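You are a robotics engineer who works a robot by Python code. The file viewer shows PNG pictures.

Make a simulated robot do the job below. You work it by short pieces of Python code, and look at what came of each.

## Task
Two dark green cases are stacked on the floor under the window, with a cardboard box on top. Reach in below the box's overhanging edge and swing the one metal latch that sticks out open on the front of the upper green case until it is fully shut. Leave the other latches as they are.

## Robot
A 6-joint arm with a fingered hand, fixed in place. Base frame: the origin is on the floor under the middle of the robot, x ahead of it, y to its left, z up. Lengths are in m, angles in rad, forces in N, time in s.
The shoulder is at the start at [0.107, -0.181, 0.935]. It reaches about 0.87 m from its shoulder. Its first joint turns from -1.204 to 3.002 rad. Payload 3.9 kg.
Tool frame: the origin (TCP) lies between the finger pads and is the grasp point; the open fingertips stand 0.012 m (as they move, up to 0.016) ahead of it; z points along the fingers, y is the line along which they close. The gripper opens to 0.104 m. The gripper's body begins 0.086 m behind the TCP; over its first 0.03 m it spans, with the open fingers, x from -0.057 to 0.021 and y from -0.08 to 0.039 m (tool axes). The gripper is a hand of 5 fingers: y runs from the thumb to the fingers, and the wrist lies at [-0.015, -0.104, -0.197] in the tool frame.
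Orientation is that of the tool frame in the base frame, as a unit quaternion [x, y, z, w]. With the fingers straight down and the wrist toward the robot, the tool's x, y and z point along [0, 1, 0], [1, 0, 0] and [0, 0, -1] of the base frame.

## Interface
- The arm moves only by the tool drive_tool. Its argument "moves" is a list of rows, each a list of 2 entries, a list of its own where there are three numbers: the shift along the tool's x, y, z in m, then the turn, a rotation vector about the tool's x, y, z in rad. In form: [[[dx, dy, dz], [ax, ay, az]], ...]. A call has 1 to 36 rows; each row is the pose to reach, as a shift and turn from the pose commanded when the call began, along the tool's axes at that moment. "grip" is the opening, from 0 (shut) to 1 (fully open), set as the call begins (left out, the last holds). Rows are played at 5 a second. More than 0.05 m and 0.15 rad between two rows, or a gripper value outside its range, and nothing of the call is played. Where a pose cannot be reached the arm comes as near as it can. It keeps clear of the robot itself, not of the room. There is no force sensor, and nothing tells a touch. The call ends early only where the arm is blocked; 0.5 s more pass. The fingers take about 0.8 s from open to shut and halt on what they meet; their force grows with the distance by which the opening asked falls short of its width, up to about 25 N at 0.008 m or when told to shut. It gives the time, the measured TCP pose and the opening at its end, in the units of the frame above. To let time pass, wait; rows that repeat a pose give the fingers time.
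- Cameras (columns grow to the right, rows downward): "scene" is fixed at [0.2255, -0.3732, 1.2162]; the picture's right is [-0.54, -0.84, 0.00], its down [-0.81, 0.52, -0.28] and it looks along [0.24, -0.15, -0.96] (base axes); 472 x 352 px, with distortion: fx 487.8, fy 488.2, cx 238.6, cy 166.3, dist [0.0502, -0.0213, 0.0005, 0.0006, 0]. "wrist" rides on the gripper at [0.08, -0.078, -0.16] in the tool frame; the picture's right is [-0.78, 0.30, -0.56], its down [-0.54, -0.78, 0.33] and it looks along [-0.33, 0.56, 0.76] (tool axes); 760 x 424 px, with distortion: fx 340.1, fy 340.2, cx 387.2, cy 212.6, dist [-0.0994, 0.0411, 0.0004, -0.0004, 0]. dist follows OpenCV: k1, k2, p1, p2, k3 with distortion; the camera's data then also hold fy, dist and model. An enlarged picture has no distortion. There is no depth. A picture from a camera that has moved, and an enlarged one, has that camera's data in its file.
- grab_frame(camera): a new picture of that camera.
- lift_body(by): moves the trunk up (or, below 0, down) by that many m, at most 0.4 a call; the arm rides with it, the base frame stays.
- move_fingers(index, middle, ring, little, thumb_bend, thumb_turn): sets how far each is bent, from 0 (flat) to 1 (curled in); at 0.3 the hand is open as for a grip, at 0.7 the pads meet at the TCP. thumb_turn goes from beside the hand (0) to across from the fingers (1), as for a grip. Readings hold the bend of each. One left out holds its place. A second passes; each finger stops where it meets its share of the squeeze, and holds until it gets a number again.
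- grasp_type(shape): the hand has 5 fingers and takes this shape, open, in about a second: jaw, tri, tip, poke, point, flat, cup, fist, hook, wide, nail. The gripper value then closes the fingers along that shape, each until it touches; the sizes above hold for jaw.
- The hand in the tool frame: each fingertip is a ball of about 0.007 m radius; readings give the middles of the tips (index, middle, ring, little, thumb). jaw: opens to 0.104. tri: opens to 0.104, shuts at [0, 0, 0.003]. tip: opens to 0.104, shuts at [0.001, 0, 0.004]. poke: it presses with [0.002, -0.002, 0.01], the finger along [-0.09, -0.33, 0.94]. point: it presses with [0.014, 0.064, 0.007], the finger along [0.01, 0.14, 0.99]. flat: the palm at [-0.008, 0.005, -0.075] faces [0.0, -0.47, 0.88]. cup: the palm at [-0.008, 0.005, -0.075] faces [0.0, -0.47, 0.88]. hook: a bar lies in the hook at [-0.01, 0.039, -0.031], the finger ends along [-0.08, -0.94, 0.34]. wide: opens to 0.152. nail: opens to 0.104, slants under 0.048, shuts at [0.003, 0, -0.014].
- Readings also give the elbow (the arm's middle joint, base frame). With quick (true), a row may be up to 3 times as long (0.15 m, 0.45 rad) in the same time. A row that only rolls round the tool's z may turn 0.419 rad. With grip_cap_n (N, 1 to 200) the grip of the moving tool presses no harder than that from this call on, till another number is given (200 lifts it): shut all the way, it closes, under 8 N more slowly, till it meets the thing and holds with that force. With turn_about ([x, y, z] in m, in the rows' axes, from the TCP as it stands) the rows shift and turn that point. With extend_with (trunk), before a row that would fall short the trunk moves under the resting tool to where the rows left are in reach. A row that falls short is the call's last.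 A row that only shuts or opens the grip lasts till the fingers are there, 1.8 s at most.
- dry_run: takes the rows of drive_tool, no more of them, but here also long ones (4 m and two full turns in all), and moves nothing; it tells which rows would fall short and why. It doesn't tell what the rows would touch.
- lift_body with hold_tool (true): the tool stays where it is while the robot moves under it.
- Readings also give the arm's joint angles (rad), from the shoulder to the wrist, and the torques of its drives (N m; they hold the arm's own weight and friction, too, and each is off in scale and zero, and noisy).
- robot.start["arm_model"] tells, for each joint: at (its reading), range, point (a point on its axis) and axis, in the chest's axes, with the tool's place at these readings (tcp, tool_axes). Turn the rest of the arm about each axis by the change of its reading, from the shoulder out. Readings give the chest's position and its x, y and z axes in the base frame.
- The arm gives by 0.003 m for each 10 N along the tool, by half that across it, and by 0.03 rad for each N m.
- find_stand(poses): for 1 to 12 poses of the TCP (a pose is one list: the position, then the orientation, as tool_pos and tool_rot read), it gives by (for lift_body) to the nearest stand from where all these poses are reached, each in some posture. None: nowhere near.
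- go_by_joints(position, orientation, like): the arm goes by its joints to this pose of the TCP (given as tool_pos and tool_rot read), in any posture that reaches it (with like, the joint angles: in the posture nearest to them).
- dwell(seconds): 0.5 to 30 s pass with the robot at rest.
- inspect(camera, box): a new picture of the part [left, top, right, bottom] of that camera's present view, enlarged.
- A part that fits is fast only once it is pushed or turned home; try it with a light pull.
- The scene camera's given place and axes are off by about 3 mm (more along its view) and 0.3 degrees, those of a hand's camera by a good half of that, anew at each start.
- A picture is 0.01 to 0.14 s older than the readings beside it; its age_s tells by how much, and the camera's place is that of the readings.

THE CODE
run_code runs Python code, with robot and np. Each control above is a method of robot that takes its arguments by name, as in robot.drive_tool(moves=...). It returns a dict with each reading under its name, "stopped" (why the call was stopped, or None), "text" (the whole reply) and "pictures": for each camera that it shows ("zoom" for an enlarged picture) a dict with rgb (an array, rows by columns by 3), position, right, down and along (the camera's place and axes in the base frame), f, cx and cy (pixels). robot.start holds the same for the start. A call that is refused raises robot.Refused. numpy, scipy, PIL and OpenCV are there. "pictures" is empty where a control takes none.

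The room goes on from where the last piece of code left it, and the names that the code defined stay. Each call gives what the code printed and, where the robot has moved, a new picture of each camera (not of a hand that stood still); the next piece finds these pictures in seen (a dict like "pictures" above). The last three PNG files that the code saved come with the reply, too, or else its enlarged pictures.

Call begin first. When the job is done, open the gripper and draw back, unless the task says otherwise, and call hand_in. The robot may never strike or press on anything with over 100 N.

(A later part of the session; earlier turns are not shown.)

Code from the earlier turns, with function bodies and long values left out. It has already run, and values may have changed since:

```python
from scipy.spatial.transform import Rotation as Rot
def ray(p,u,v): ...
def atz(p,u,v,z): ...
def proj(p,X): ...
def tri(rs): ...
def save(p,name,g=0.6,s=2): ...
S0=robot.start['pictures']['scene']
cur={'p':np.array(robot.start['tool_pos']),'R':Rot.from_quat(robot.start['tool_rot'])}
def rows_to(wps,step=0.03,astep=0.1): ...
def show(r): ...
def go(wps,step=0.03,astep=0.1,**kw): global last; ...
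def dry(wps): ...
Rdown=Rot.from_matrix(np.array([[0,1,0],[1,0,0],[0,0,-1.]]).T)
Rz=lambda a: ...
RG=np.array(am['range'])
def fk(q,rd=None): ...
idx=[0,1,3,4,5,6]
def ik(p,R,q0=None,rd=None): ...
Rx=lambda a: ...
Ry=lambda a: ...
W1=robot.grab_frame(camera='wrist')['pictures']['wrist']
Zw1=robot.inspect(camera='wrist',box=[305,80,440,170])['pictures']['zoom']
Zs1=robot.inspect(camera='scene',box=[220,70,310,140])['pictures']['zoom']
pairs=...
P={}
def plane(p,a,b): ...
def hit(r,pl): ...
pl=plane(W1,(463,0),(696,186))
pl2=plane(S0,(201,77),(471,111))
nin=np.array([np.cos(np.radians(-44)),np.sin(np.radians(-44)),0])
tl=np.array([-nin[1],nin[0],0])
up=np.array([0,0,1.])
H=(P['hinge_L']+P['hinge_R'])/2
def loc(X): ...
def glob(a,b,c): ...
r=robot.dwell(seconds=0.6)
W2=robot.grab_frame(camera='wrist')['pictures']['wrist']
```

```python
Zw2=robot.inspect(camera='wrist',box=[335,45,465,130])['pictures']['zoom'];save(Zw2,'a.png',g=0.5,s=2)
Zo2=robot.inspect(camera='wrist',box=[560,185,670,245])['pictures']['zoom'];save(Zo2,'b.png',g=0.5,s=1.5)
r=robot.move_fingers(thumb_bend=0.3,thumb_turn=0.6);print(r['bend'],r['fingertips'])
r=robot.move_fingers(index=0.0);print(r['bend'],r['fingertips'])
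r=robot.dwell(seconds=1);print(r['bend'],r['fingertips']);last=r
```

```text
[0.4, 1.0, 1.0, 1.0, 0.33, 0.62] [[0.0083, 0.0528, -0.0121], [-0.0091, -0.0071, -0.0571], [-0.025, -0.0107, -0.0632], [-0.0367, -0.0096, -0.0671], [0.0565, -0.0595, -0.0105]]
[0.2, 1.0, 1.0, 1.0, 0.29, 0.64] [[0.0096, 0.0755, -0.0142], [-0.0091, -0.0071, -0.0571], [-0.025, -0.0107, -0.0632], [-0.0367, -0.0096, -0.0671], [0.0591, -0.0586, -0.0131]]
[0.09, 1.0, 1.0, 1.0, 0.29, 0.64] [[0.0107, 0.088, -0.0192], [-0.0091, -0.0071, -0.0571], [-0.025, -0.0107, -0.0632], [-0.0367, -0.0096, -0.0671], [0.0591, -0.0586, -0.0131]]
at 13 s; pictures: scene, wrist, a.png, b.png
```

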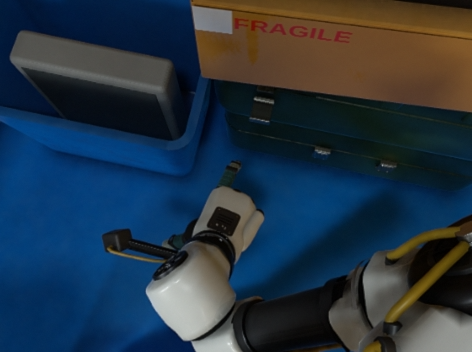

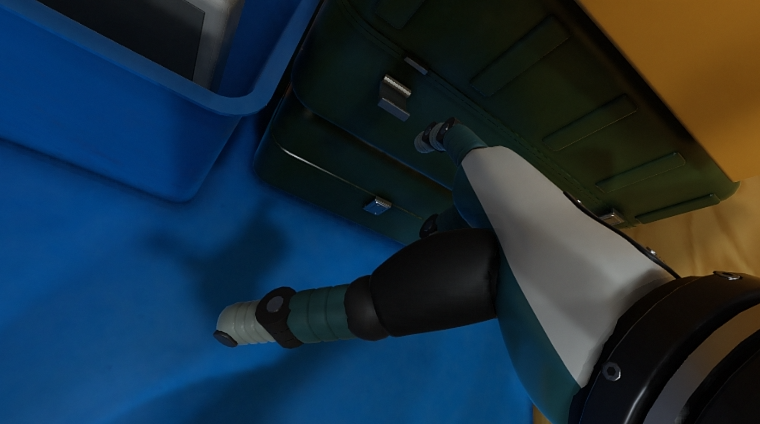

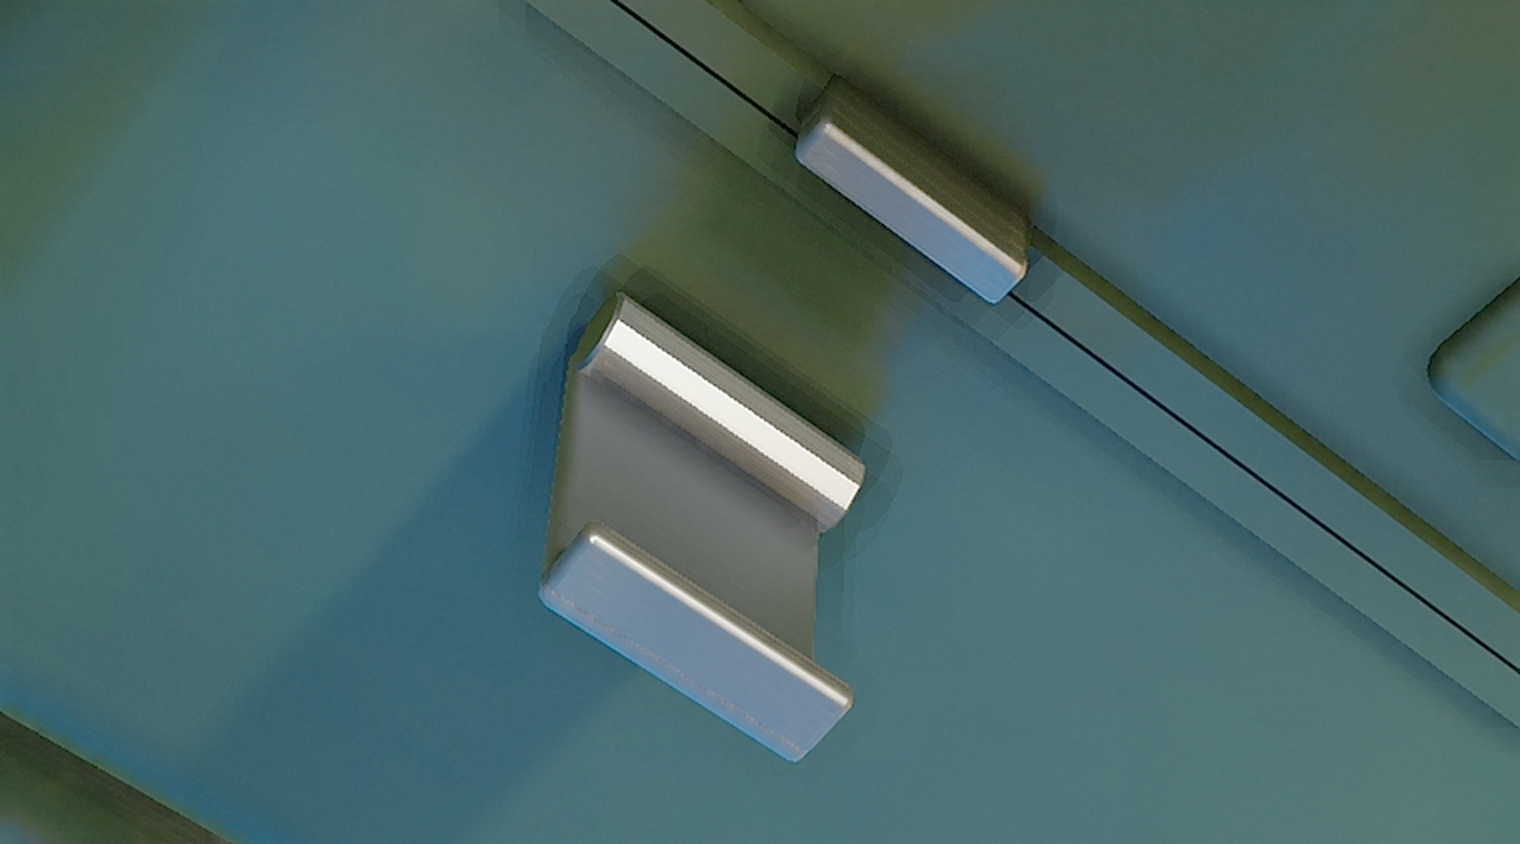

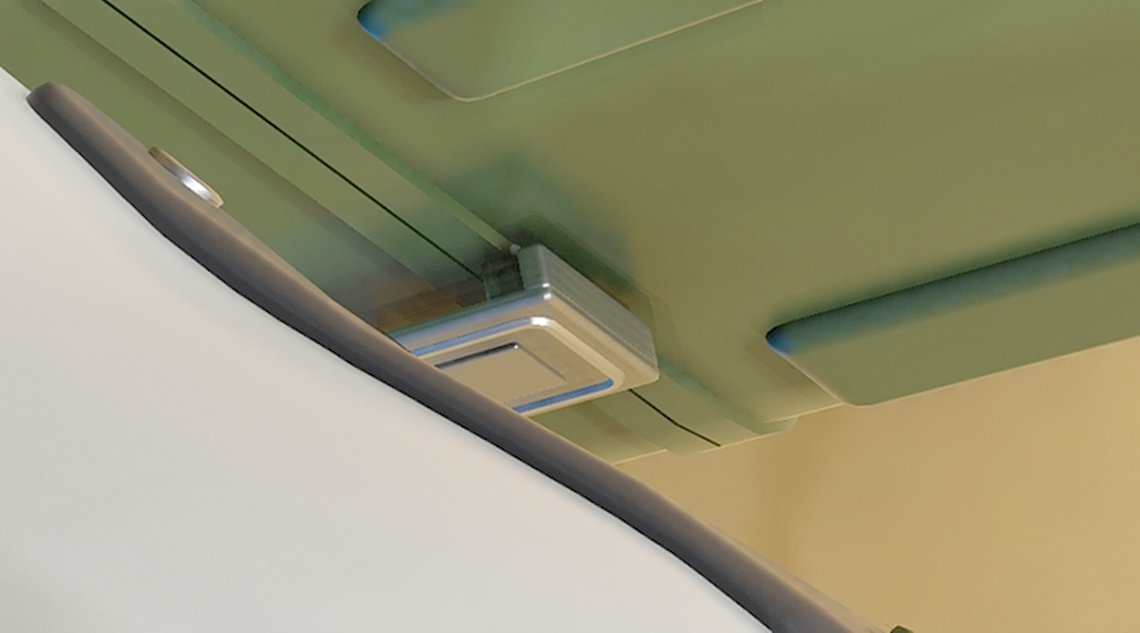

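```python
r=robot.dwell(seconds=2);print(r['bend'],r['fingertips']);last=r
p2={'lip_top_L':(594,540),'lip_top_R':(851,701),'lip_bot_L':(540,595),'lip_bot_R':(795,762),'hinge_L':(599,333),'hinge_R':(843,497),'keep_top_L':(828,125),'keep_top_R':(1025,273),'keep_bot_L':(797,157),'keep_bot_R':(995,302),'keep_back_L':(835,76)}
for k in p2:
    a,b=pairs[k];c=p2[k]
    r1,r2,r3=ray(Zw1,a[0]/2,a[1]/2),ray(Zs1,b[0]/2,b[1]/2),ray(Zw2,c[0]/2,c[1]/2)
    X,e=tri([r1,r3]);Y,e2=tri([r2,r3])
    print(k,loc(X),np.array(e),loc(Y),np.array(e2))
W3=robot.grab_frame(camera='wrist')['pictures']['wrist']
Zf=robot.inspect(camera='wrist',box=[370,70,520,180])['pictures']['zoom'];
tipw=np.array(r['tool_pos'])+Rot.from_quat(r['tool_rot']).apply(r['fingertips'][0])
print(proj(Zf,tipw)*2,loc(tipw));save(Zf,'a.png',g=0.5,s=2)
Zf2=robot.inspect(camera='scene',box=[190,140,280,210])['pictures']['zoom'];print(proj(Zf2,tipw)*2);save(Zf2,'b.png',g=0.5,s=2)
```

```text
[0.0, 1.0, 1.0, 1.0, 0.29, 0.64] [[0.0127, 0.0964, -0.0253], [-0.0091, -0.0071, -0.0571], [-0.025, -0.0107, -0.0632], [-0.0367, -0.0096, -0.0671], [0.0591, -0.0586, -0.0131]]
lip_top_L [-0.036   0.0104 -0.0004] [0.0001 0.0001] [-0.0405  0.0167  0.0068] [0.0046 0.0046]
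lip_top_R [-0.0379 -0.0231  0.0015] [0. 0.] [-0.0405 -0.0175  0.0067] [0.0039 0.0039]
lip_bot_L [-0.0396  0.0118 -0.0074] [0.0001 0.0001] [-0.0422  0.0172 -0.002 ] [0.0042 0.0042]
lip_bot_R [-0.0392 -0.0233 -0.0089] [0. 0.] [-0.0424 -0.0174 -0.0029] [0.004 0.004]
hinge_L [ 0.0046  0.0108 -0.0093] [0. 0.] [ 0.0027  0.0162 -0.0048] [0.0048 0.0048]
hinge_R [ 0.0064 -0.0253 -0.0108] [0. 0.] [ 0.0022 -0.0183 -0.0042] [0.0049 0.0049]
keep_top_L [0.0046 0.007  0.0285] [0.0003 0.0003] [0.003  0.0124 0.0325] [0.005 0.005]
keep_top_R [ 0.0044 -0.0206  0.0283] [0.0001 0.0001] [ 0.0026 -0.0151  0.0322] [0.0046 0.0046]
keep_bot_L [0.0046 0.0069 0.0235] [0.0001 0.0001] [0.0024 0.0126 0.0276] [0.0048 0.0048]
keep_bot_R [ 0.0033 -0.0203  0.0241] [0.0001 0.0001] [ 0.0023 -0.0151  0.0274] [0.0044 0.0044]
keep_back_L [0.0122 0.0071 0.0288] [0.0001 0.0001] [0.0112 0.0125 0.0323] [0.0051 0.0051]
[[631.1515 478.3372]] [-0.1418  0.0131  0.0871]
[[546.2681 220.9293]]
at 15 s; pictures: scene, wrist, a.png, b.png
```

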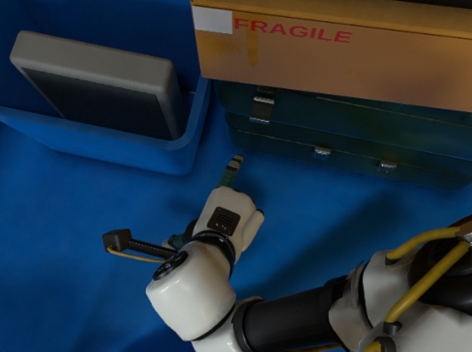

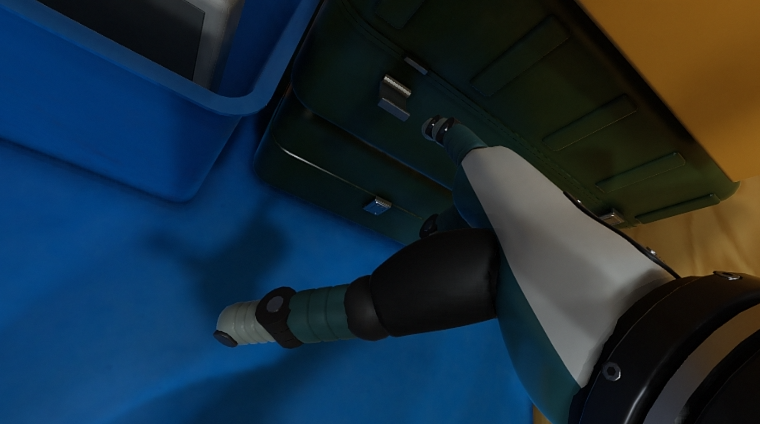

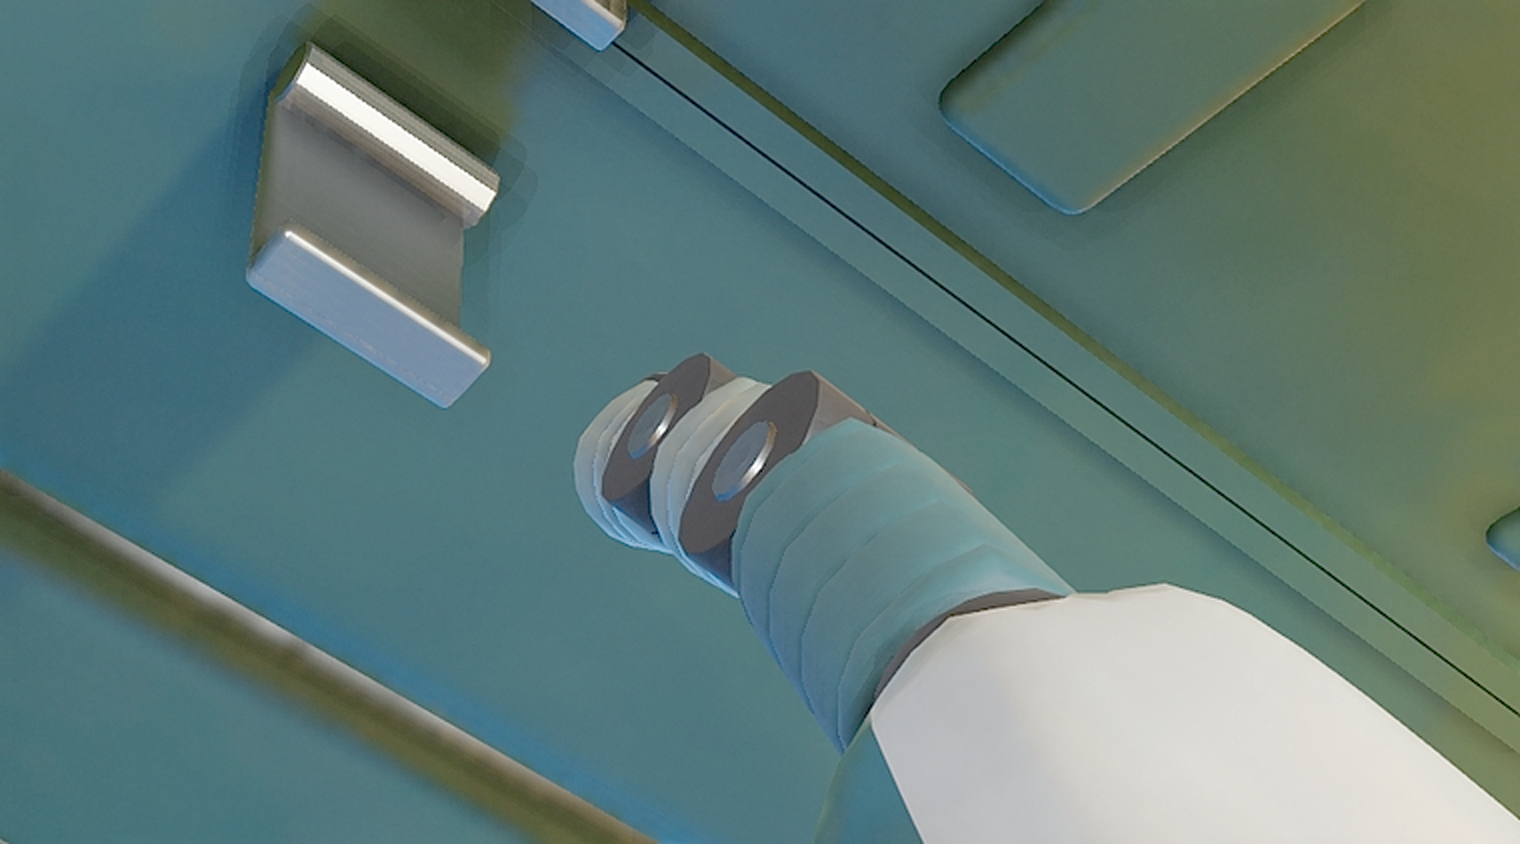

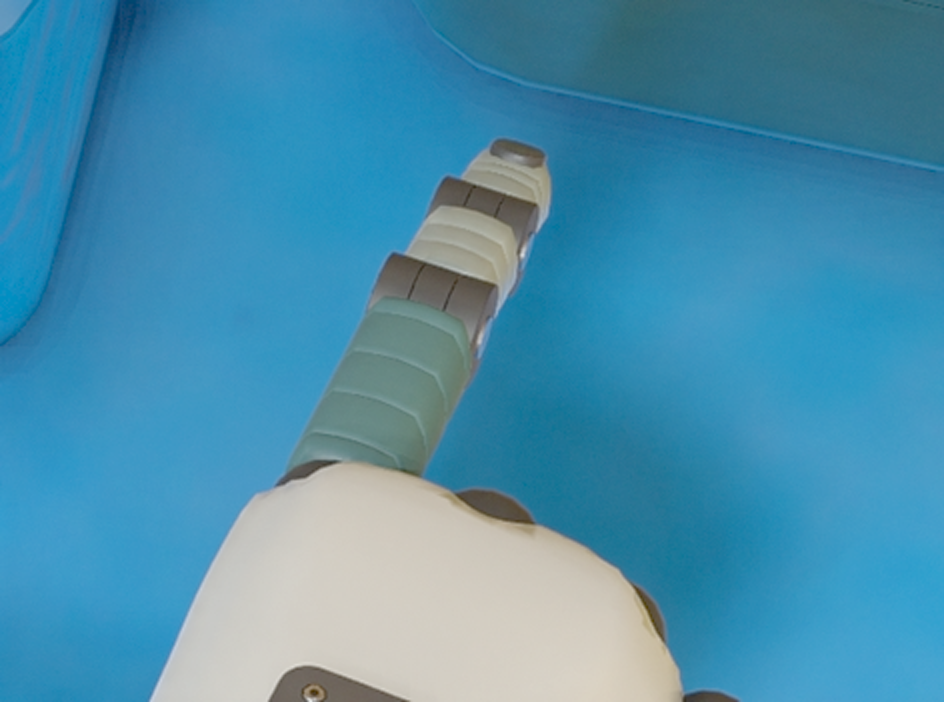

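```python
# correct scene camera by fingertip observation (treated as shift)
o,d=ray(Zf2,518/2,176/2);off=tipw-(o+d*((tipw-o)@d));print('scene offset',off)
for k in p2:
    a,b=pairs[k];c=p2[k]
    r1,r2,r3=ray(Zw1,a[0]/2,a[1]/2),ray(Zs1,b[0]/2,b[1]/2),ray(Zw2,c[0]/2,c[1]/2)
    r2=(r2[0]+off,r2[1])
    X,e=tri([r1,r2,r3]);print(k,loc(X),np.array(e))
X,e=tri([ray(W1,218,170),ray(W2,250,110)]);print('bin corner',loc(X),X,e)
TIP=np.array(last['fingertips'][0])
def Rh(pitch,yaw=-44):return Rz(yaw)*Rdown*Rx(-pitch)
print(Rh(40).apply([0,0,1]),Rh(40).apply([0,1,0]))
def tp(a,b,c,R):return (glob(a,b,c)-R.apply(TIP),R)
for pitch in (20,30,35,40,45,50):
  for yaw in (-44,-52):
    for pt in [(-0.10,-0.007,-0.03),(-0.025,-0.007,-0.03),(-0.005,-0.007,0.025)]:
        p,R=tp(*pt,Rh(pitch,yaw));q,e=ik(p,R);print(pitch,yaw,pt,q,round(e,4))
```

```text
scene offset [-0.0077 -0.0002 -0.002 ]
lip_top_L [-0.0442  0.0144  0.0079] [0.001  0.0005 0.0012]
lip_top_R [-0.0434 -0.0199  0.0067] [0.0009 0.0005 0.0004]
lip_bot_L [-0.046   0.0148 -0.0008] [0.0009 0.0003 0.0008]
lip_bot_R [-0.0453 -0.0198 -0.0029] [0.001  0.0005 0.0005]
hinge_L [-0.0019  0.0138 -0.0033] [0.0005 0.0009 0.0011]
hinge_R [-0.0016 -0.0207 -0.0034] [0.0007 0.0008 0.0012]
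keep_top_L [-0.0015  0.0101  0.0334] [0.0003 0.0011 0.0013]
keep_top_R [-0.0013 -0.0174  0.0327] [0.0004 0.0006 0.0009]
keep_bot_L [-0.0022  0.0102  0.029 ] [0.0006 0.001  0.0011]
keep_bot_R [-0.0018 -0.0174  0.0282] [0.0005 0.0005 0.0007]
keep_back_L [0.0064 0.0101 0.0334] [0.0004 0.0013 0.0012]
bin corner [-0.0989  0.1184 -0.0347] [ 0.5067 -0.4474  0.3912] [np.float64(0.001407880549804268), np.float64(0.001407880549804158)]
[ 0.4624 -0.4465 -0.766 ] [ 0.551  -0.5321  0.6428]
20 -44 (-0.1, -0.007, -0.03) [-1.1519  1.8907  0.      1.7543 -0.3874 -0.8461  2.9832] 0.1011
20 -44 (-0.025, -0.007, -0.03) [-1.1519  2.001   0.      1.6174 -0.2733 -0.7677  3.002 ] 0.0982
20 -44 (-0.005, -0.007, 0.025) [-1.1519  2.0098  0.      1.6142 -0.272  -0.869   3.002 ] 0.0534
20 -52 (-0.1, -0.007, -0.03) [-1.1519  1.9935  0.      1.8221 -0.143  -0.9218  3.002 ] 0.1025
20 -52 (-0.025, -0.007, -0.03) [-1.1519  2.0801  0.      1.6684 -0.0557 -0.8189  3.002 ] 0.0982
20 -52 (-0.005, -0.007, 0.025) [-1.1519  2.0919  0.      1.6641 -0.0574 -0.9195  3.002 ] 0.0534
30 -44 (-0.1, -0.007, -0.03) [-1.1519  1.885   0.      1.7441 -0.4162 -0.9049  2.9915] 0.1311
30 -44 (-0.025, -0.007, -0.03) [-1.1519  1.9976  0.      1.6199 -0.2888 -0.8405  3.002 ] 0.1283
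30 -44 (-0.005, -0.007, 0.025) [-1.1519  2.0065  0.      1.615  -0.2874 -0.9409  3.002 ] 0.0844
30 -52 (-0.1, -0.007, -0.03) [-1.1519  1.9933  0.      1.8155 -0.1543 -0.9836  3.002 ] 0.1325
30 -52 (-0.025, -0.007, -0.03) [-1.1519  2.0781  0.      1.671  -0.0683 -0.8918  3.002 ] 0.1283
30 -52 (-0.005, -0.007, 0.025) [-1.1519  2.0891  0.      1.665  -0.0711 -0.9913  3.002 ] 0.0844
35 -44 (-0.1, -0.007, -0.03) [-1.1519  1.8837  0.      1.7371 -0.4288 -0.9325  2.9956] 0.1457
35 -44 (-0.025, -0.007, -0.03) [-1.1519  1.9972  0.      1.6182 -0.2954 -0.873   3.002 ] 0.1431
35 -44 (-0.005, -0.007, 0.025) [-1.1519  2.0063  0.      1.6122 -0.2938 -0.9725  3.002 ] 0.0997
35 -52 (-0.1, -0.007, -0.03) [-1.1519  1.9934  0.      1.81   -0.1604 -1.0122  3.002 ] 0.1471
35 -52 (-0.025, -0.007, -0.03) [-1.1519  2.0773  0.      1.669  -0.0748 -0.924   3.002 ] 0.1431
35 -52 (-0.005, -0.007, 0.025) [-1.1519  2.088   0.      1.6618 -0.0777 -1.0225  3.002 ] 0.0997
40 -44 (-0.1, -0.007, -0.03) [-1.1519  1.8834  0.      1.7293 -0.4402 -0.9597  2.9995] 0.16
40 -44 (-0.025, -0.007, -0.03) [-1.1519  1.9973  0.      1.615  -0.3015 -0.904   3.002 ] 0.1576
40 -44 (-0.005, -0.007, 0.025) [-1.1519  2.0067  0.      1.6077 -0.2994 -1.0023  3.002 ] 0.1147
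40 -52 (-0.1, -0.007, -0.03) [-1.1519  1.9934  0.      1.8032 -0.1668 -1.0398  3.002 ] 0.1614
40 -52 (-0.025, -0.007, -0.03) [-1.1519  2.0765  0.      1.6655 -0.0814 -0.9545  3.002 ] 0.1576
40 -52 (-0.005, -0.007, 0.025) [-1.1519  2.087   0.      1.6569 -0.0843 -1.0517  3.002 ] 0.1147
45 -44 (-0.1, -0.007, -0.03) [-1.1519  1.8842  0.      1.7213 -0.4496 -0.9871  3.002 ] 0.174
45 -44 (-0.025, -0.007, -0.03) [-1.1519  1.9981  0.      1.6106 -0.3072 -0.9339  3.002 ] 0.1719
45 -44 (-0.005, -0.007, 0.025) [-1.1519  2.0077  0.      1.6019 -0.3046 -1.0309  3.002 ] 0.1295
45 -52 (-0.1, -0.007, -0.03) [-1.1519  1.9934  0.      1.7955 -0.1737 -1.0668  3.002 ] 0.1753
45 -52 (-0.025, -0.007, -0.03) [-1.1519  2.0757  0.      1.6607 -0.0882 -0.9837  3.002 ] 0.1719
45 -52 (-0.005, -0.007, 0.025) [-1.1519  2.0861  0.      1.6506 -0.0911 -1.0796  3.002 ] 0.1295
50 -44 (-0.1, -0.007, -0.03) [-1.1519  1.8861  0.      1.7135 -0.4566 -1.0153  3.002 ] 0.1876
50 -44 (-0.025, -0.007, -0.03) [-1.1519  1.9992  0.      1.6052 -0.3126 -0.9629  3.002 ] 0.1858
50 -44 (-0.005, -0.007, 0.025) [-1.1519  2.0091  0.      1.595  -0.3094 -1.0586  3.002 ] 0.144
50 -52 (-0.1, -0.007, -0.03) [-1.1519  1.9932  0.      1.7871 -0.1812 -1.0936  3.002 ] 0.1888
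50 -52 (-0.025, -0.007, -0.03) [-1.1519  2.0748  0.      1.6547 -0.0954 -1.0119  3.002 ] 0.1858
50 -52 (-0.005, -0.007, 0.025) [-1.1519  2.0851  0.      1.6431 -0.0981 -1.1064  3.002 ] 0.1439
at 15 s; pictures: none, as the robot has not moved
```

```python
rng=np.random.default_rng(0)
def allik(p,R,n=14,rd=None):
    sols=[]
    for i in range(n):
        q0=rng.uniform(RG[:,0],RG[:,1]);q,e=ik(p,R,q0,rd)
        if e<2e-3 and not any(np.abs(q-s).max()<0.05 for s in sols):sols.append(q)
    return sols
import time;t=time.time()
for pitch in (0,20,35,45):
    for pt in [(-0.03,-0.004,-0.025)]:
        p,R=tp(*pt,Rh(pitch,-44))
        for q in allik(p,R):print(pitch,pt,q,'elbow',fk(q)[2][3])
        print(pitch,robot.find_stand(poses=[list(p)+list(R.as_quat())])['text'])
print(time.time()-t)
```

```text
0 (-0.03, -0.004, -0.025) [-0.0276  0.9914  0.      1.4507 -2.7416  0.663  -2.0614] elbow [ 0.0602 -0.4597  0.757 ]
0 (-0.03, -0.004, -0.025) [-0.0354  0.6804  0.      1.5455  0.0348 -0.7432  1.1525] elbow [ 0.028  -0.3909  0.6879]
0 by: 0.0
20 (-0.03, -0.004, -0.025) [ 0.0097  0.5445  0.      1.1687 -1.0352 -0.4185  2.0216] elbow [ 0.0299 -0.3541  0.6607]
20 (-0.03, -0.004, -0.025) [-0.0103  0.7592  0.      1.4584  2.7092  0.5959 -1.563 ] elbow [ 0.0408 -0.4105  0.7019]
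20 by: 0.0
35 (-0.03, -0.004, -0.025) [ 0.1472  0.5174  0.      0.8235 -1.8976 -0.5617  2.8383] elbow [ 0.0672 -0.3463  0.6486]
35 (-0.03, -0.004, -0.025) [ 0.0972  0.5344  0.      1.2745  1.9254  0.5822 -1.0697] elbow [ 0.0537 -0.3512  0.6535]
35 by: 0.0
45 (-0.03, -0.004, -0.025) [ 0.2681  0.3891  0.      0.9285  1.2831  0.6962 -0.5702] elbow [ 0.0999 -0.3082  0.6277]
45 by: None
4.298783540725708
at 15 s; pictures: scene, wrist
```

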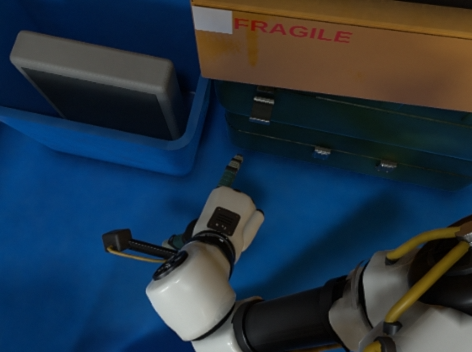

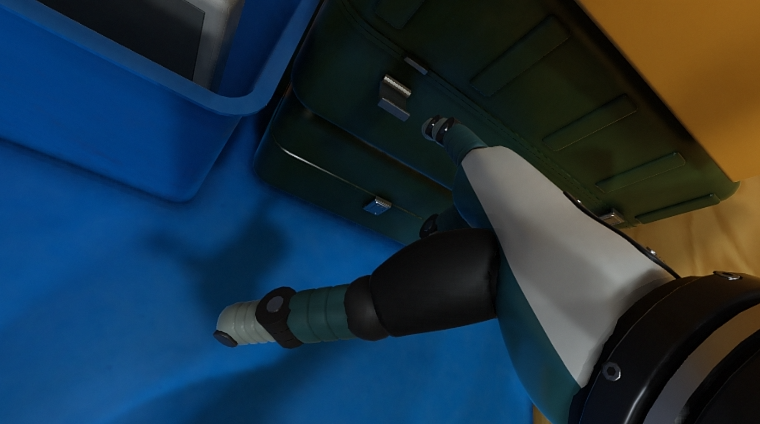

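```python
Rm=Rot.from_quat(last['tool_rot']);pm=np.array(last['tool_pos'])
def rs(p,u,v):o,d=ray(p,u,v);return o+off,d
for n,a,b in [('DIP',(660,440),(481,215)),('PIP',(775,490),(433,305)),('base',(960,650),(355,470))]:
    X,e=tri([ray(Zf,a[0]/2,a[1]/2),rs(Zf2,b[0]/2,b[1]/2)]);print(n,Rm.inv().apply(X-pm),np.array(e))
fd=np.array([0.05,0.6,0.8]);fd/=np.linalg.norm(fd)
bk=np.array([0,0.8,-0.6]);bk-=fd*(bk@fd);bk/=np.linalg.norm(bk)
Ft=np.stack([fd,np.cross(bk,fd),bk],1) # finger frame in tool: fwd,left,up(back of finger)
def Rf(down,roll,yaw=-44):
    return Rz(yaw)*Ry(down)*Rx(roll)*Rot.from_matrix(Ft.T)
def jac_sv(q):
    p,R,_=fk(q);J=[]
    for i in idx:
        qq=q.copy();qq[i]+=1e-4;p2_,R2,_=fk(qq);J.append(np.r_[p2_-p,0.2*(R2*R.inv()).as_rotvec()]/1e-4)
    return np.linalg.svd(np.array(J))[1][-1]
for down in (15,25):
  for roll in (-90,-45,0,45,90,135,180):
    p,R=tp(-0.04,-0.004,-0.025,Rf(down,roll))
    for q in allik(p,R,8):print(down,roll,q.round(2),'elbow',fk(q)[2][3].round(2),'marg',np.minimum(q-RG[:,0],RG[:,1]-q)[idx].min().round(2),'sv',jac_sv(q).round(3))
```

```text
DIP [ 0.0157  0.0865 -0.0367] [0.0019 0.0019]
PIP [ 0.0146  0.0665 -0.0547] [0.002 0.002]
base [ 0.0127  0.0353 -0.077 ] [0.0024 0.0024]
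15 -90 [-0.03  0.65  0.    1.09 -1.64 -0.64  1.13] elbow [ 0.03 -0.38  0.68] marg 1.05 sv 0.051
15 -45 [ 0.02  0.58  0.    1.35  1.88  0.69 -1.77] elbow [ 0.03 -0.36  0.67] marg 0.98 sv 0.049
15 -45 [ 0.07  0.56  0.    0.9  -1.82 -0.66  2.04] elbow [ 0.05 -0.36  0.66] marg 0.86 sv 0.051
15 0 [ 0.12  0.47  0.    1.24  1.8   0.66 -1.01] elbow [ 0.06 -0.33  0.64] marg 0.87 sv 0.044
15 0 [ 0.17  0.47  0.    0.78 -1.91 -0.66  2.82] elbow [ 0.07 -0.33  0.64] marg 0.18 sv 0.047
15 45 [ 0.22  0.41  0.    0.83 -1.83 -0.62 -2.84] elbow [ 0.08 -0.31  0.63] marg 0.16 sv 0.045
15 45 [ 0.17  0.43  0.    1.28  1.91  0.65 -0.4 ] elbow [ 0.07 -0.32  0.63] marg 0.83 sv 0.045
15 90 [0.16 0.47 0.   1.43 2.12 0.66 0.17] elbow [ 0.07 -0.33  0.64] marg 0.74 sv 0.052
15 90 [ 0.19  0.4   0.    1.   -1.65 -0.58 -2.3 ] elbow [ 0.08 -0.31  0.63] marg 0.7 sv 0.043
15 135 [ 0.13  0.45  0.    1.19 -1.45 -0.56 -1.7 ] elbow [ 0.06 -0.33  0.64] marg 0.85 sv 0.042
15 135 [0.1  0.58 0.   1.58 2.3  0.71 0.87] elbow [ 0.06 -0.37  0.66] marg 0.57 sv 0.06
15 180 [0.   0.73 0.   1.67 2.34 0.75 1.76] elbow [ 0.04 -0.4   0.7 ] marg 0.52 sv 0.066
15 180 [ 0.03  0.57  0.    1.29 -1.37 -0.58 -0.88] elbow [ 0.04 -0.36  0.66] marg 0.97 sv 0.044
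25 -90 [-0.09  0.7   0.    1.23 -1.24 -0.52  0.79] elbow [ 0.02 -0.4   0.7 ] marg 1.06 sv 0.04
25 -90 [-0.12  0.89  0.    1.58  2.48  0.71 -2.82] elbow [ 0.03 -0.44  0.74] marg 0.18 sv 0.068
25 -45 [-0.03  0.61  0.    1.1  -1.42 -0.52  1.68] elbow [ 0.02 -0.37  0.67] marg 1.01 sv 0.041
25 0 [ 0.02  0.62  0.    1.43  2.33  0.66 -1.37] elbow [ 0.04 -0.37  0.67] marg 0.53 sv 0.059
25 0 [ 0.06  0.5   0.    1.04 -1.46 -0.52  2.39] elbow [ 0.04 -0.34  0.65] marg 0.61 sv 0.039
25 45 [ 0.12  0.41  0.    1.07 -1.34 -0.51  2.95] elbow [ 0.06 -0.32  0.64] marg 0.05 sv 0.038
25 45 [ 0.09  0.56  0.    1.45  2.42  0.67 -0.75] elbow [ 0.05 -0.36  0.66] marg 0.44 sv 0.061
25 90 [ 0.15  0.39  0.    1.2  -1.11 -0.53 -2.83] elbow [ 0.06 -0.31  0.63] marg 0.17 sv 0.038
25 135 [0.1  0.72 0.   1.62 2.72 0.74 0.65] elbow [ 0.07 -0.4   0.69] marg 0.15 sv 0.074
25 135 [ 0.12  0.46  0.    1.35 -0.91 -0.55 -2.22] elbow [ 0.06 -0.33  0.64] marg 0.78 sv 0.04
25 180 [0.02 0.88 0.   1.67 2.75 0.75 1.57] elbow [ 0.06 -0.44  0.73] marg 0.12 sv 0.076
25 180 [ 0.03  0.6   0.    1.41 -0.86 -0.55 -1.34] elbow [ 0.04 -0.37  0.67] marg 1.0 sv 0.041
at 15 s; pictures: none, as the robot has not moved
```

```python
Rw=Rf(22,0)
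qs=np.array([0.06,0.5,0,1.04,-1.46,-0.52,2.39])
for pt in [(-0.16,-0.004,0.03),(-0.14,-0.004,0.0),(-0.10,-0.004,-0.025),(-0.06,-0.004,-0.025),(-0.035,-0.004,-0.025),(-0.03,-0.004,0.0),(-0.015,-0.004,0.03)]:
    p,R=tp(*pt,Rw);q,e=ik(p,R,qs);print(pt,q.round(2),round(e,4),'elbow',fk(q)[2][3].round(3),jac_sv(q).round(3))
p,R=tp(-0.14,-0.004,0.01,Rw);qT,e=ik(p,R,qs)
qa=np.array(last['joint angles'])
for s in np.linspace(0,1,11):
    pp,RR,pts=fk(qa+(qT-qa)*s)
    print(round(s,1),'tip',loc(pp+RR.apply(TIP)).round(3),'cam',loc(pp+RR.apply([0.08,-0.078,-0.16])).round(3),'thumb',loc(pp+RR.apply(last['fingertips'][4])).round(3))
print(robot.find_stand(poses=[list(tp(*pt,Rw)[0])+list(Rw.as_quat()) for pt in [(-0.14,-0.004,0.01),(-0.07,-0.004,-0.025),(-0.035,-0.004,-0.025),(-0.012,-0.004,0.03)]])['text'])
```

```text
(-0.16, -0.004, 0.03) [-0.31  0.41  0.    1.5  -1.39 -0.75  2.26] 0.0 elbow [-0.065 -0.316  0.682] 0.057
(-0.14, -0.004, 0.0) [-0.21  0.41  0.    1.33 -1.48 -0.7   2.36] 0.0 elbow [-0.038 -0.315  0.666] 0.054
(-0.1, -0.004, -0.025) [-0.06  0.43  0.    1.13 -1.58 -0.63  2.48] 0.0 elbow [ 0.002 -0.322  0.651] 0.049
(-0.06, -0.004, -0.025) [ 0.03  0.47  0.    1.03 -1.59 -0.58  2.51] 0.0 elbow [ 0.032 -0.333  0.648] 0.045
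(-0.035, -0.004, -0.025) [ 0.1   0.49  0.    0.95 -1.61 -0.54  2.55] 0.0 elbow [ 0.052 -0.34   0.647] 0.042
(-0.03, -0.004, 0.0) [ 0.05  0.52  0.    1.07 -1.45 -0.55  2.39] 0.0 elbow [ 0.039 -0.347  0.654] 0.042
(-0.015, -0.004, 0.03) [ 0.02  0.56  0.    1.18 -1.27 -0.56  2.24] 0.0 elbow [ 0.034 -0.36   0.663] 0.042
0.0 tip [-0.144  0.012  0.091] cam [-0.302  0.112  0.225] thumb [-0.287  0.087  0.078]
0.1 tip [-0.11   0.004  0.111] cam [-0.284  0.096  0.231] thumb [-0.25   0.081  0.086]
0.2 tip [-0.085 -0.009  0.129] cam [-0.271  0.079  0.231] thumb [-0.222  0.069  0.09 ]
0.3 tip [-0.069 -0.025  0.142] cam [-0.265  0.062  0.225] thumb [-0.201  0.054  0.09 ]
0.4 tip [-0.061 -0.041  0.147] cam [-0.264  0.047  0.213] thumb [-0.188  0.038  0.084]
0.5 tip [-0.061 -0.053  0.145] cam [-0.268  0.035  0.194] thumb [-0.184  0.023  0.071]
0.6 tip [-0.068 -0.061  0.133] cam [-0.277  0.028  0.169] thumb [-0.186  0.013  0.051]
0.7 tip [-0.079 -0.062  0.113] cam [-0.29   0.028  0.139] thumb [-0.196  0.008  0.024]
0.8 tip [-0.095 -0.053  0.084] cam [-0.307  0.034  0.105] thumb [-0.212  0.011 -0.008]
0.9 tip [-0.116 -0.035  0.049] cam [-0.329  0.05   0.07 ] thumb [-0.235  0.024 -0.044]
1.0 tip [-0.14  -0.004  0.01 ] cam [-0.356  0.074  0.034] thumb [-0.264  0.046 -0.081]
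by: 0.0
at 15 s; pictures: scene, wrist
```

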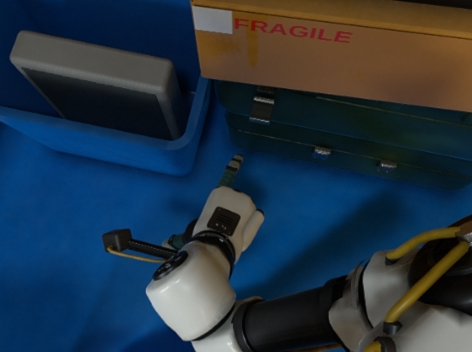

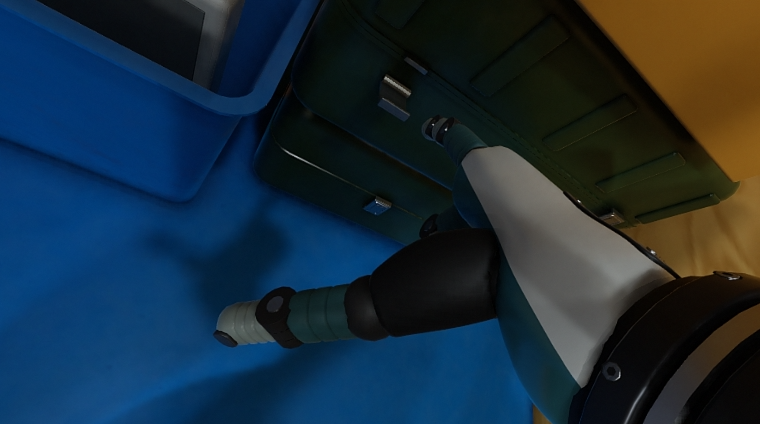

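```python
def pathinfo(qa,qb):
    T=[]
    for s in np.linspace(0,1,21):
        pp,RR,pts=fk(qa+(qb-qa)*s);T.append(np.r_[loc(pp+RR.apply(TIP)),pts[3]])
    T=np.array(T);i=T[:,0].argmax();return T[i,:3].round(3),T[-1,3:].round(3)
for down in (22,35,50):
  for pt in [(-0.22,-0.004,0.05),(-0.26,-0.02,0.05),(-0.2,-0.02,0.0),(-0.25,-0.05,0.0)]:
    p,R=tp(*pt,Rf(down,0));q,e=ik(p,R,[-0.3,0.45,0,1.6,-0.9,-0.7,2.0]);print(down,pt,q.round(2),round(e,4),pathinfo(qa,q), robot.find_stand(poses=[list(p)+list(R.as_quat())])['text'])
```

```text
22 (-0.22, -0.004, 0.05) [-0.45  0.34  0.    1.66 -1.46 -0.8   2.24] 0.0 (array([-0.106, -0.028,  0.13 ]), array([-0.107, -0.293,  0.704])) by: 0.0
22 (-0.26, -0.02, 0.05) [-0.55  0.31  0.    1.67 -1.57 -0.82  2.34] 0.0 (array([-0.116, -0.027,  0.125]), array([-0.13 , -0.283,  0.723])) by: 0.0
22 (-0.2, -0.02, 0.0) [-0.34  0.36  0.    1.41 -1.58 -0.76  2.44] 0.0 (array([-0.079, -0.05 ,  0.143]), array([-0.078, -0.3  ,  0.684])) by: 0.0
22 (-0.25, -0.05, 0.0) [-0.47  0.35  0.    1.43 -1.69 -0.81  2.58] 0.0 (array([-0.092, -0.051,  0.138]), array([-0.109, -0.295,  0.707])) by: 0.0
35 (-0.22, -0.004, 0.05) [-0.53  0.38  0.    1.9  -0.99 -0.79  1.82] 0.0 (array([-0.133, -0.009,  0.1  ]), array([-0.12 , -0.304,  0.723])) by: 0.0
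35 (-0.26, -0.02, 0.05) [-0.64  0.34  0.    1.91 -1.13 -0.77  1.94] 0.0 (array([-0.14 , -0.002,  0.095]), array([-0.146, -0.293,  0.746])) by: 0.0
35 (-0.2, -0.02, 0.0) [-0.44  0.4   0.    1.66 -1.09 -0.69  1.99] 0.0 (array([-0.108, -0.03 ,  0.105]), array([-0.097, -0.311,  0.705])) by: 0.0
35 (-0.25, -0.05, 0.0) [-0.58  0.39  0.    1.68 -1.26 -0.69  2.19] 0.0 (array([-0.12 , -0.029,  0.103]), array([-0.128, -0.31 ,  0.736])) by: 0.0
50 (-0.22, -0.004, 0.05) [-0.59  0.54  0.    2.16 -0.46 -0.99  1.51] 0.0 (array([-0.144,  0.012,  0.091]), array([-0.111, -0.354,  0.75 ])) by: 0.0
50 (-0.26, -0.02, 0.05) [-0.7   0.48  0.    2.18 -0.59 -0.92  1.57] 0.0 (array([-0.144,  0.012,  0.091]), array([-0.141, -0.334,  0.772])) by: 0.0
50 (-0.2, -0.02, 0.0) [-0.5   0.52  0.    1.94 -0.48 -0.84  1.53] 0.0 (array([-0.135, -0.016,  0.085]), array([-0.097, -0.347,  0.729])) by: 0.0
50 (-0.25, -0.05, 0.0) [-0.67  0.5   0.    1.95 -0.65 -0.76  1.71] 0.0 (array([-0.143,  0.006,  0.089]), array([-0.131, -0.343,  0.765])) by: 0.0
at 15 s; pictures: scene, wrist
```

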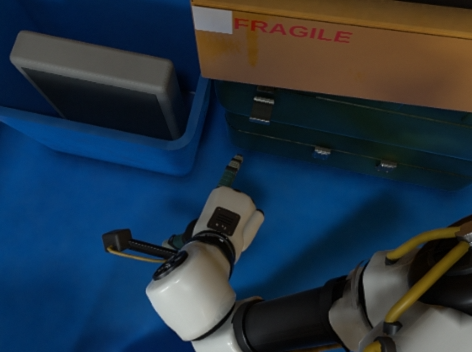

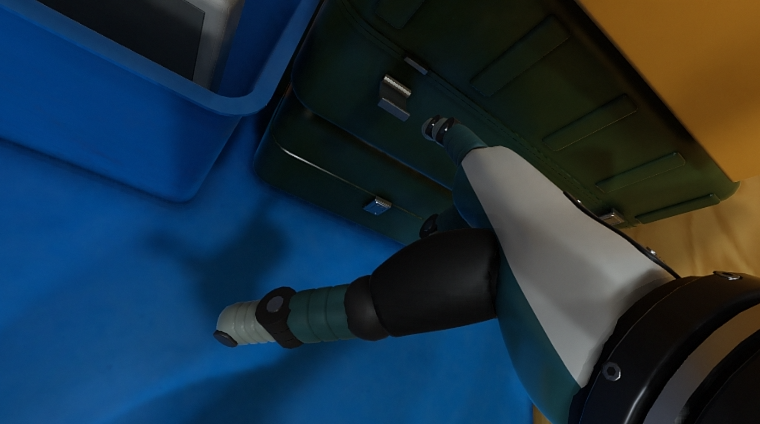

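```python
p,R=tp(-0.19,-0.015,0.015,Rf(48,0));q,e=ik(p,R,[-0.5,0.52,0,1.94,-0.48,-0.84,1.53]);print(q,e,pathinfo(qa,q))
r=robot.go_by_joints(position=p.tolist(),orientation=R.as_quat().tolist(),like=q.tolist());last=r
print(r['text'])
cur['p'],cur['R']=p,R
```

```text
[-0.4918  0.5381  0.      1.956  -0.4993 -0.86    1.5536] 9.84090533465908e-11 (array([-0.134, -0.017,  0.086]), array([-0.094, -0.352,  0.73 ]))
time_s: 17.9
tool_pos: [0.2741, -0.4223, 0.4076]
tool_rot: [0.925, 0.376, 0.0, 0.048]
width: 0.1474
shape: fingers
bend: [0.0, 1.0, 1.0, 1.0, 0.29, 0.64]
fingertips: [[0.0127, 0.0964, -0.0253], [-0.0091, -0.0071, -0.0571], [-0.025, -0.0107, -0.0632], [-0.0367, -0.0096, -0.0671], [0.0591, -0.0586, -0.0131]]
joint angles: [-0.504, 0.546, 0.0, 1.967, -0.504, -0.862, 1.566]
joint torques: [-3.07, 8.24, -1.15, 2.86, -1.15, 0.0, 0.05]
elbow: [-0.0915, -0.3526, 0.7351]
trunk travel left (down, up): [-0.073, 0.385]
chest position: [0.0697, -0.003, 0.9483]
chest axes: [[0.9273, 0.0012, -0.3742], [0.0, 1.0, 0.0031], [0.3742, -0.0029, 0.9273]]
at 18 s; pictures: scene, wrist
```

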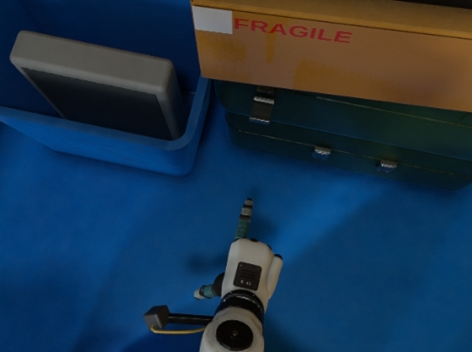

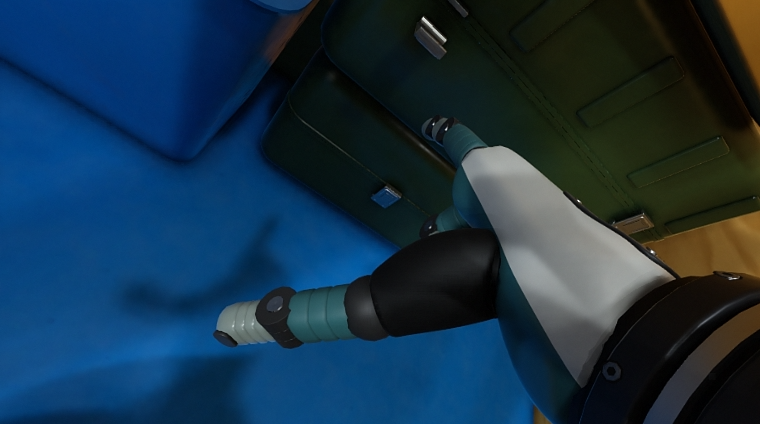

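```python
Zw3=robot.inspect(camera='wrist',box=[380,0,510,80])['pictures']['zoom'];save(Zw3,'a.png',g=0.5,s=2)
wps=[tp(-0.11,-0.004,-0.02,Rw)]
d=dry(wps)
if 'every row' in d['text']:
    r=go(wps,step=0.02,astep=0.06)
    W4=robot.grab_frame(camera='wrist')['pictures']['wrist'];print(proj(W4,H))
```

```text
every row is in reach
fingertips at the last pose, as now bent (base frame): [[0.413, -0.528, 0.405], [0.326, -0.467, 0.38], [0.31, -0.473, 0.384], [0.3, -0.48, 0.387], [0.359, -0.405, 0.314]]
{'stopped': None, 'time_s': 19.8, 'tool_pos': [0.3548, -0.4855, 0.3346], 'tool_rot': [0.894, 0.357, 0.091, 0.254], 'joint angles': [-0.112, 0.428, 0.0, 1.19, -1.552, -0.66, 2.454], 'joint torques': [-0.9, 11.82, -1.11, 2.59, -0.05, -0.72, 0.12], 'elbow': [-0.0079, -0.3194, 0.655], 'trunk travel left (down, up)': [-0.073, 0.385]}
err [-0.0011  0.0013 -0.    ] 0.0031
[[417.0854  74.2633]]
at 20 s; pictures: scene, wrist, a.png
```

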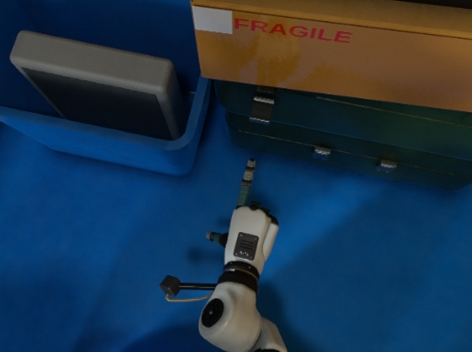

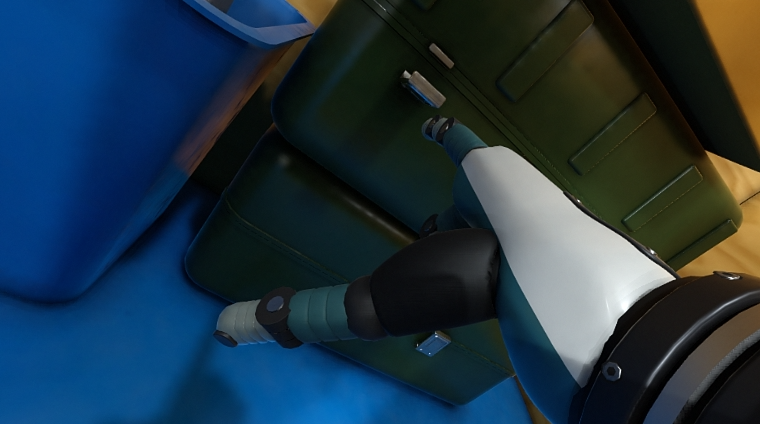

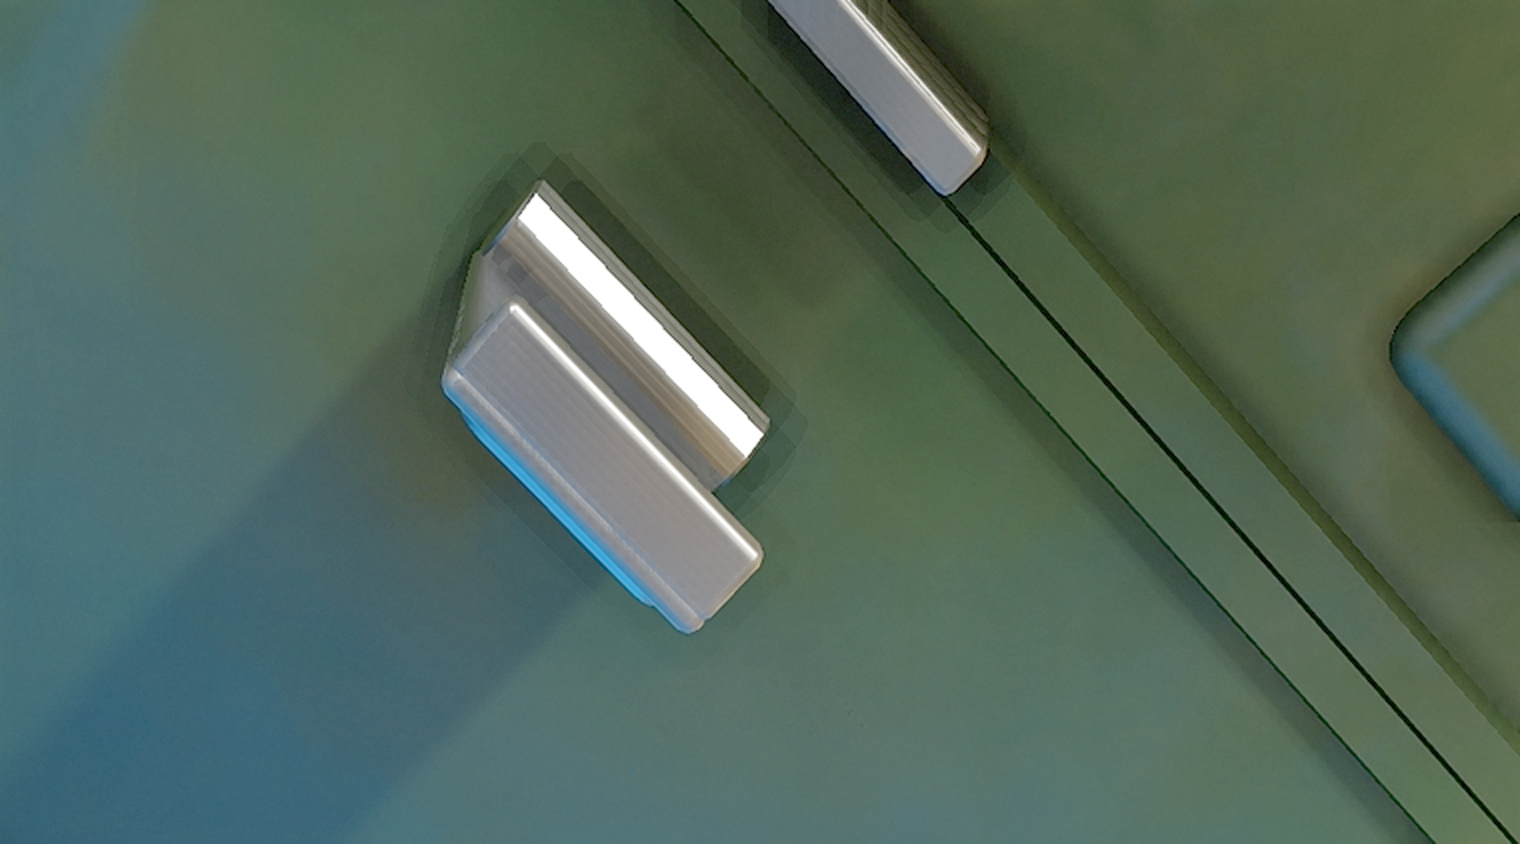

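```python
def tipnow(r=None):
    r=r or last
    return np.array(r['tool_pos'])+Rot.from_quat(r['tool_rot']).apply(r['fingertips'][0])
Zw4=robot.inspect(camera='wrist',box=[350,35,510,145])['pictures']['zoom'];save(Zw4,'a.png',g=0.6,s=2)
Zs4=robot.inspect(camera='scene',box=[200,85,320,185])['pictures']['zoom'];save(Zs4,'b.png',g=0.6,s=2)
print(loc(tipnow()),proj(Zw4,tipnow())*2,proj(Zs4,tipnow()-off)*2)
```

```text
[-0.1119 -0.0039 -0.0199] [[726.9073 731.3942]] [[419.7787 538.2483]]
at 20 s; pictures: a.png, b.png
```

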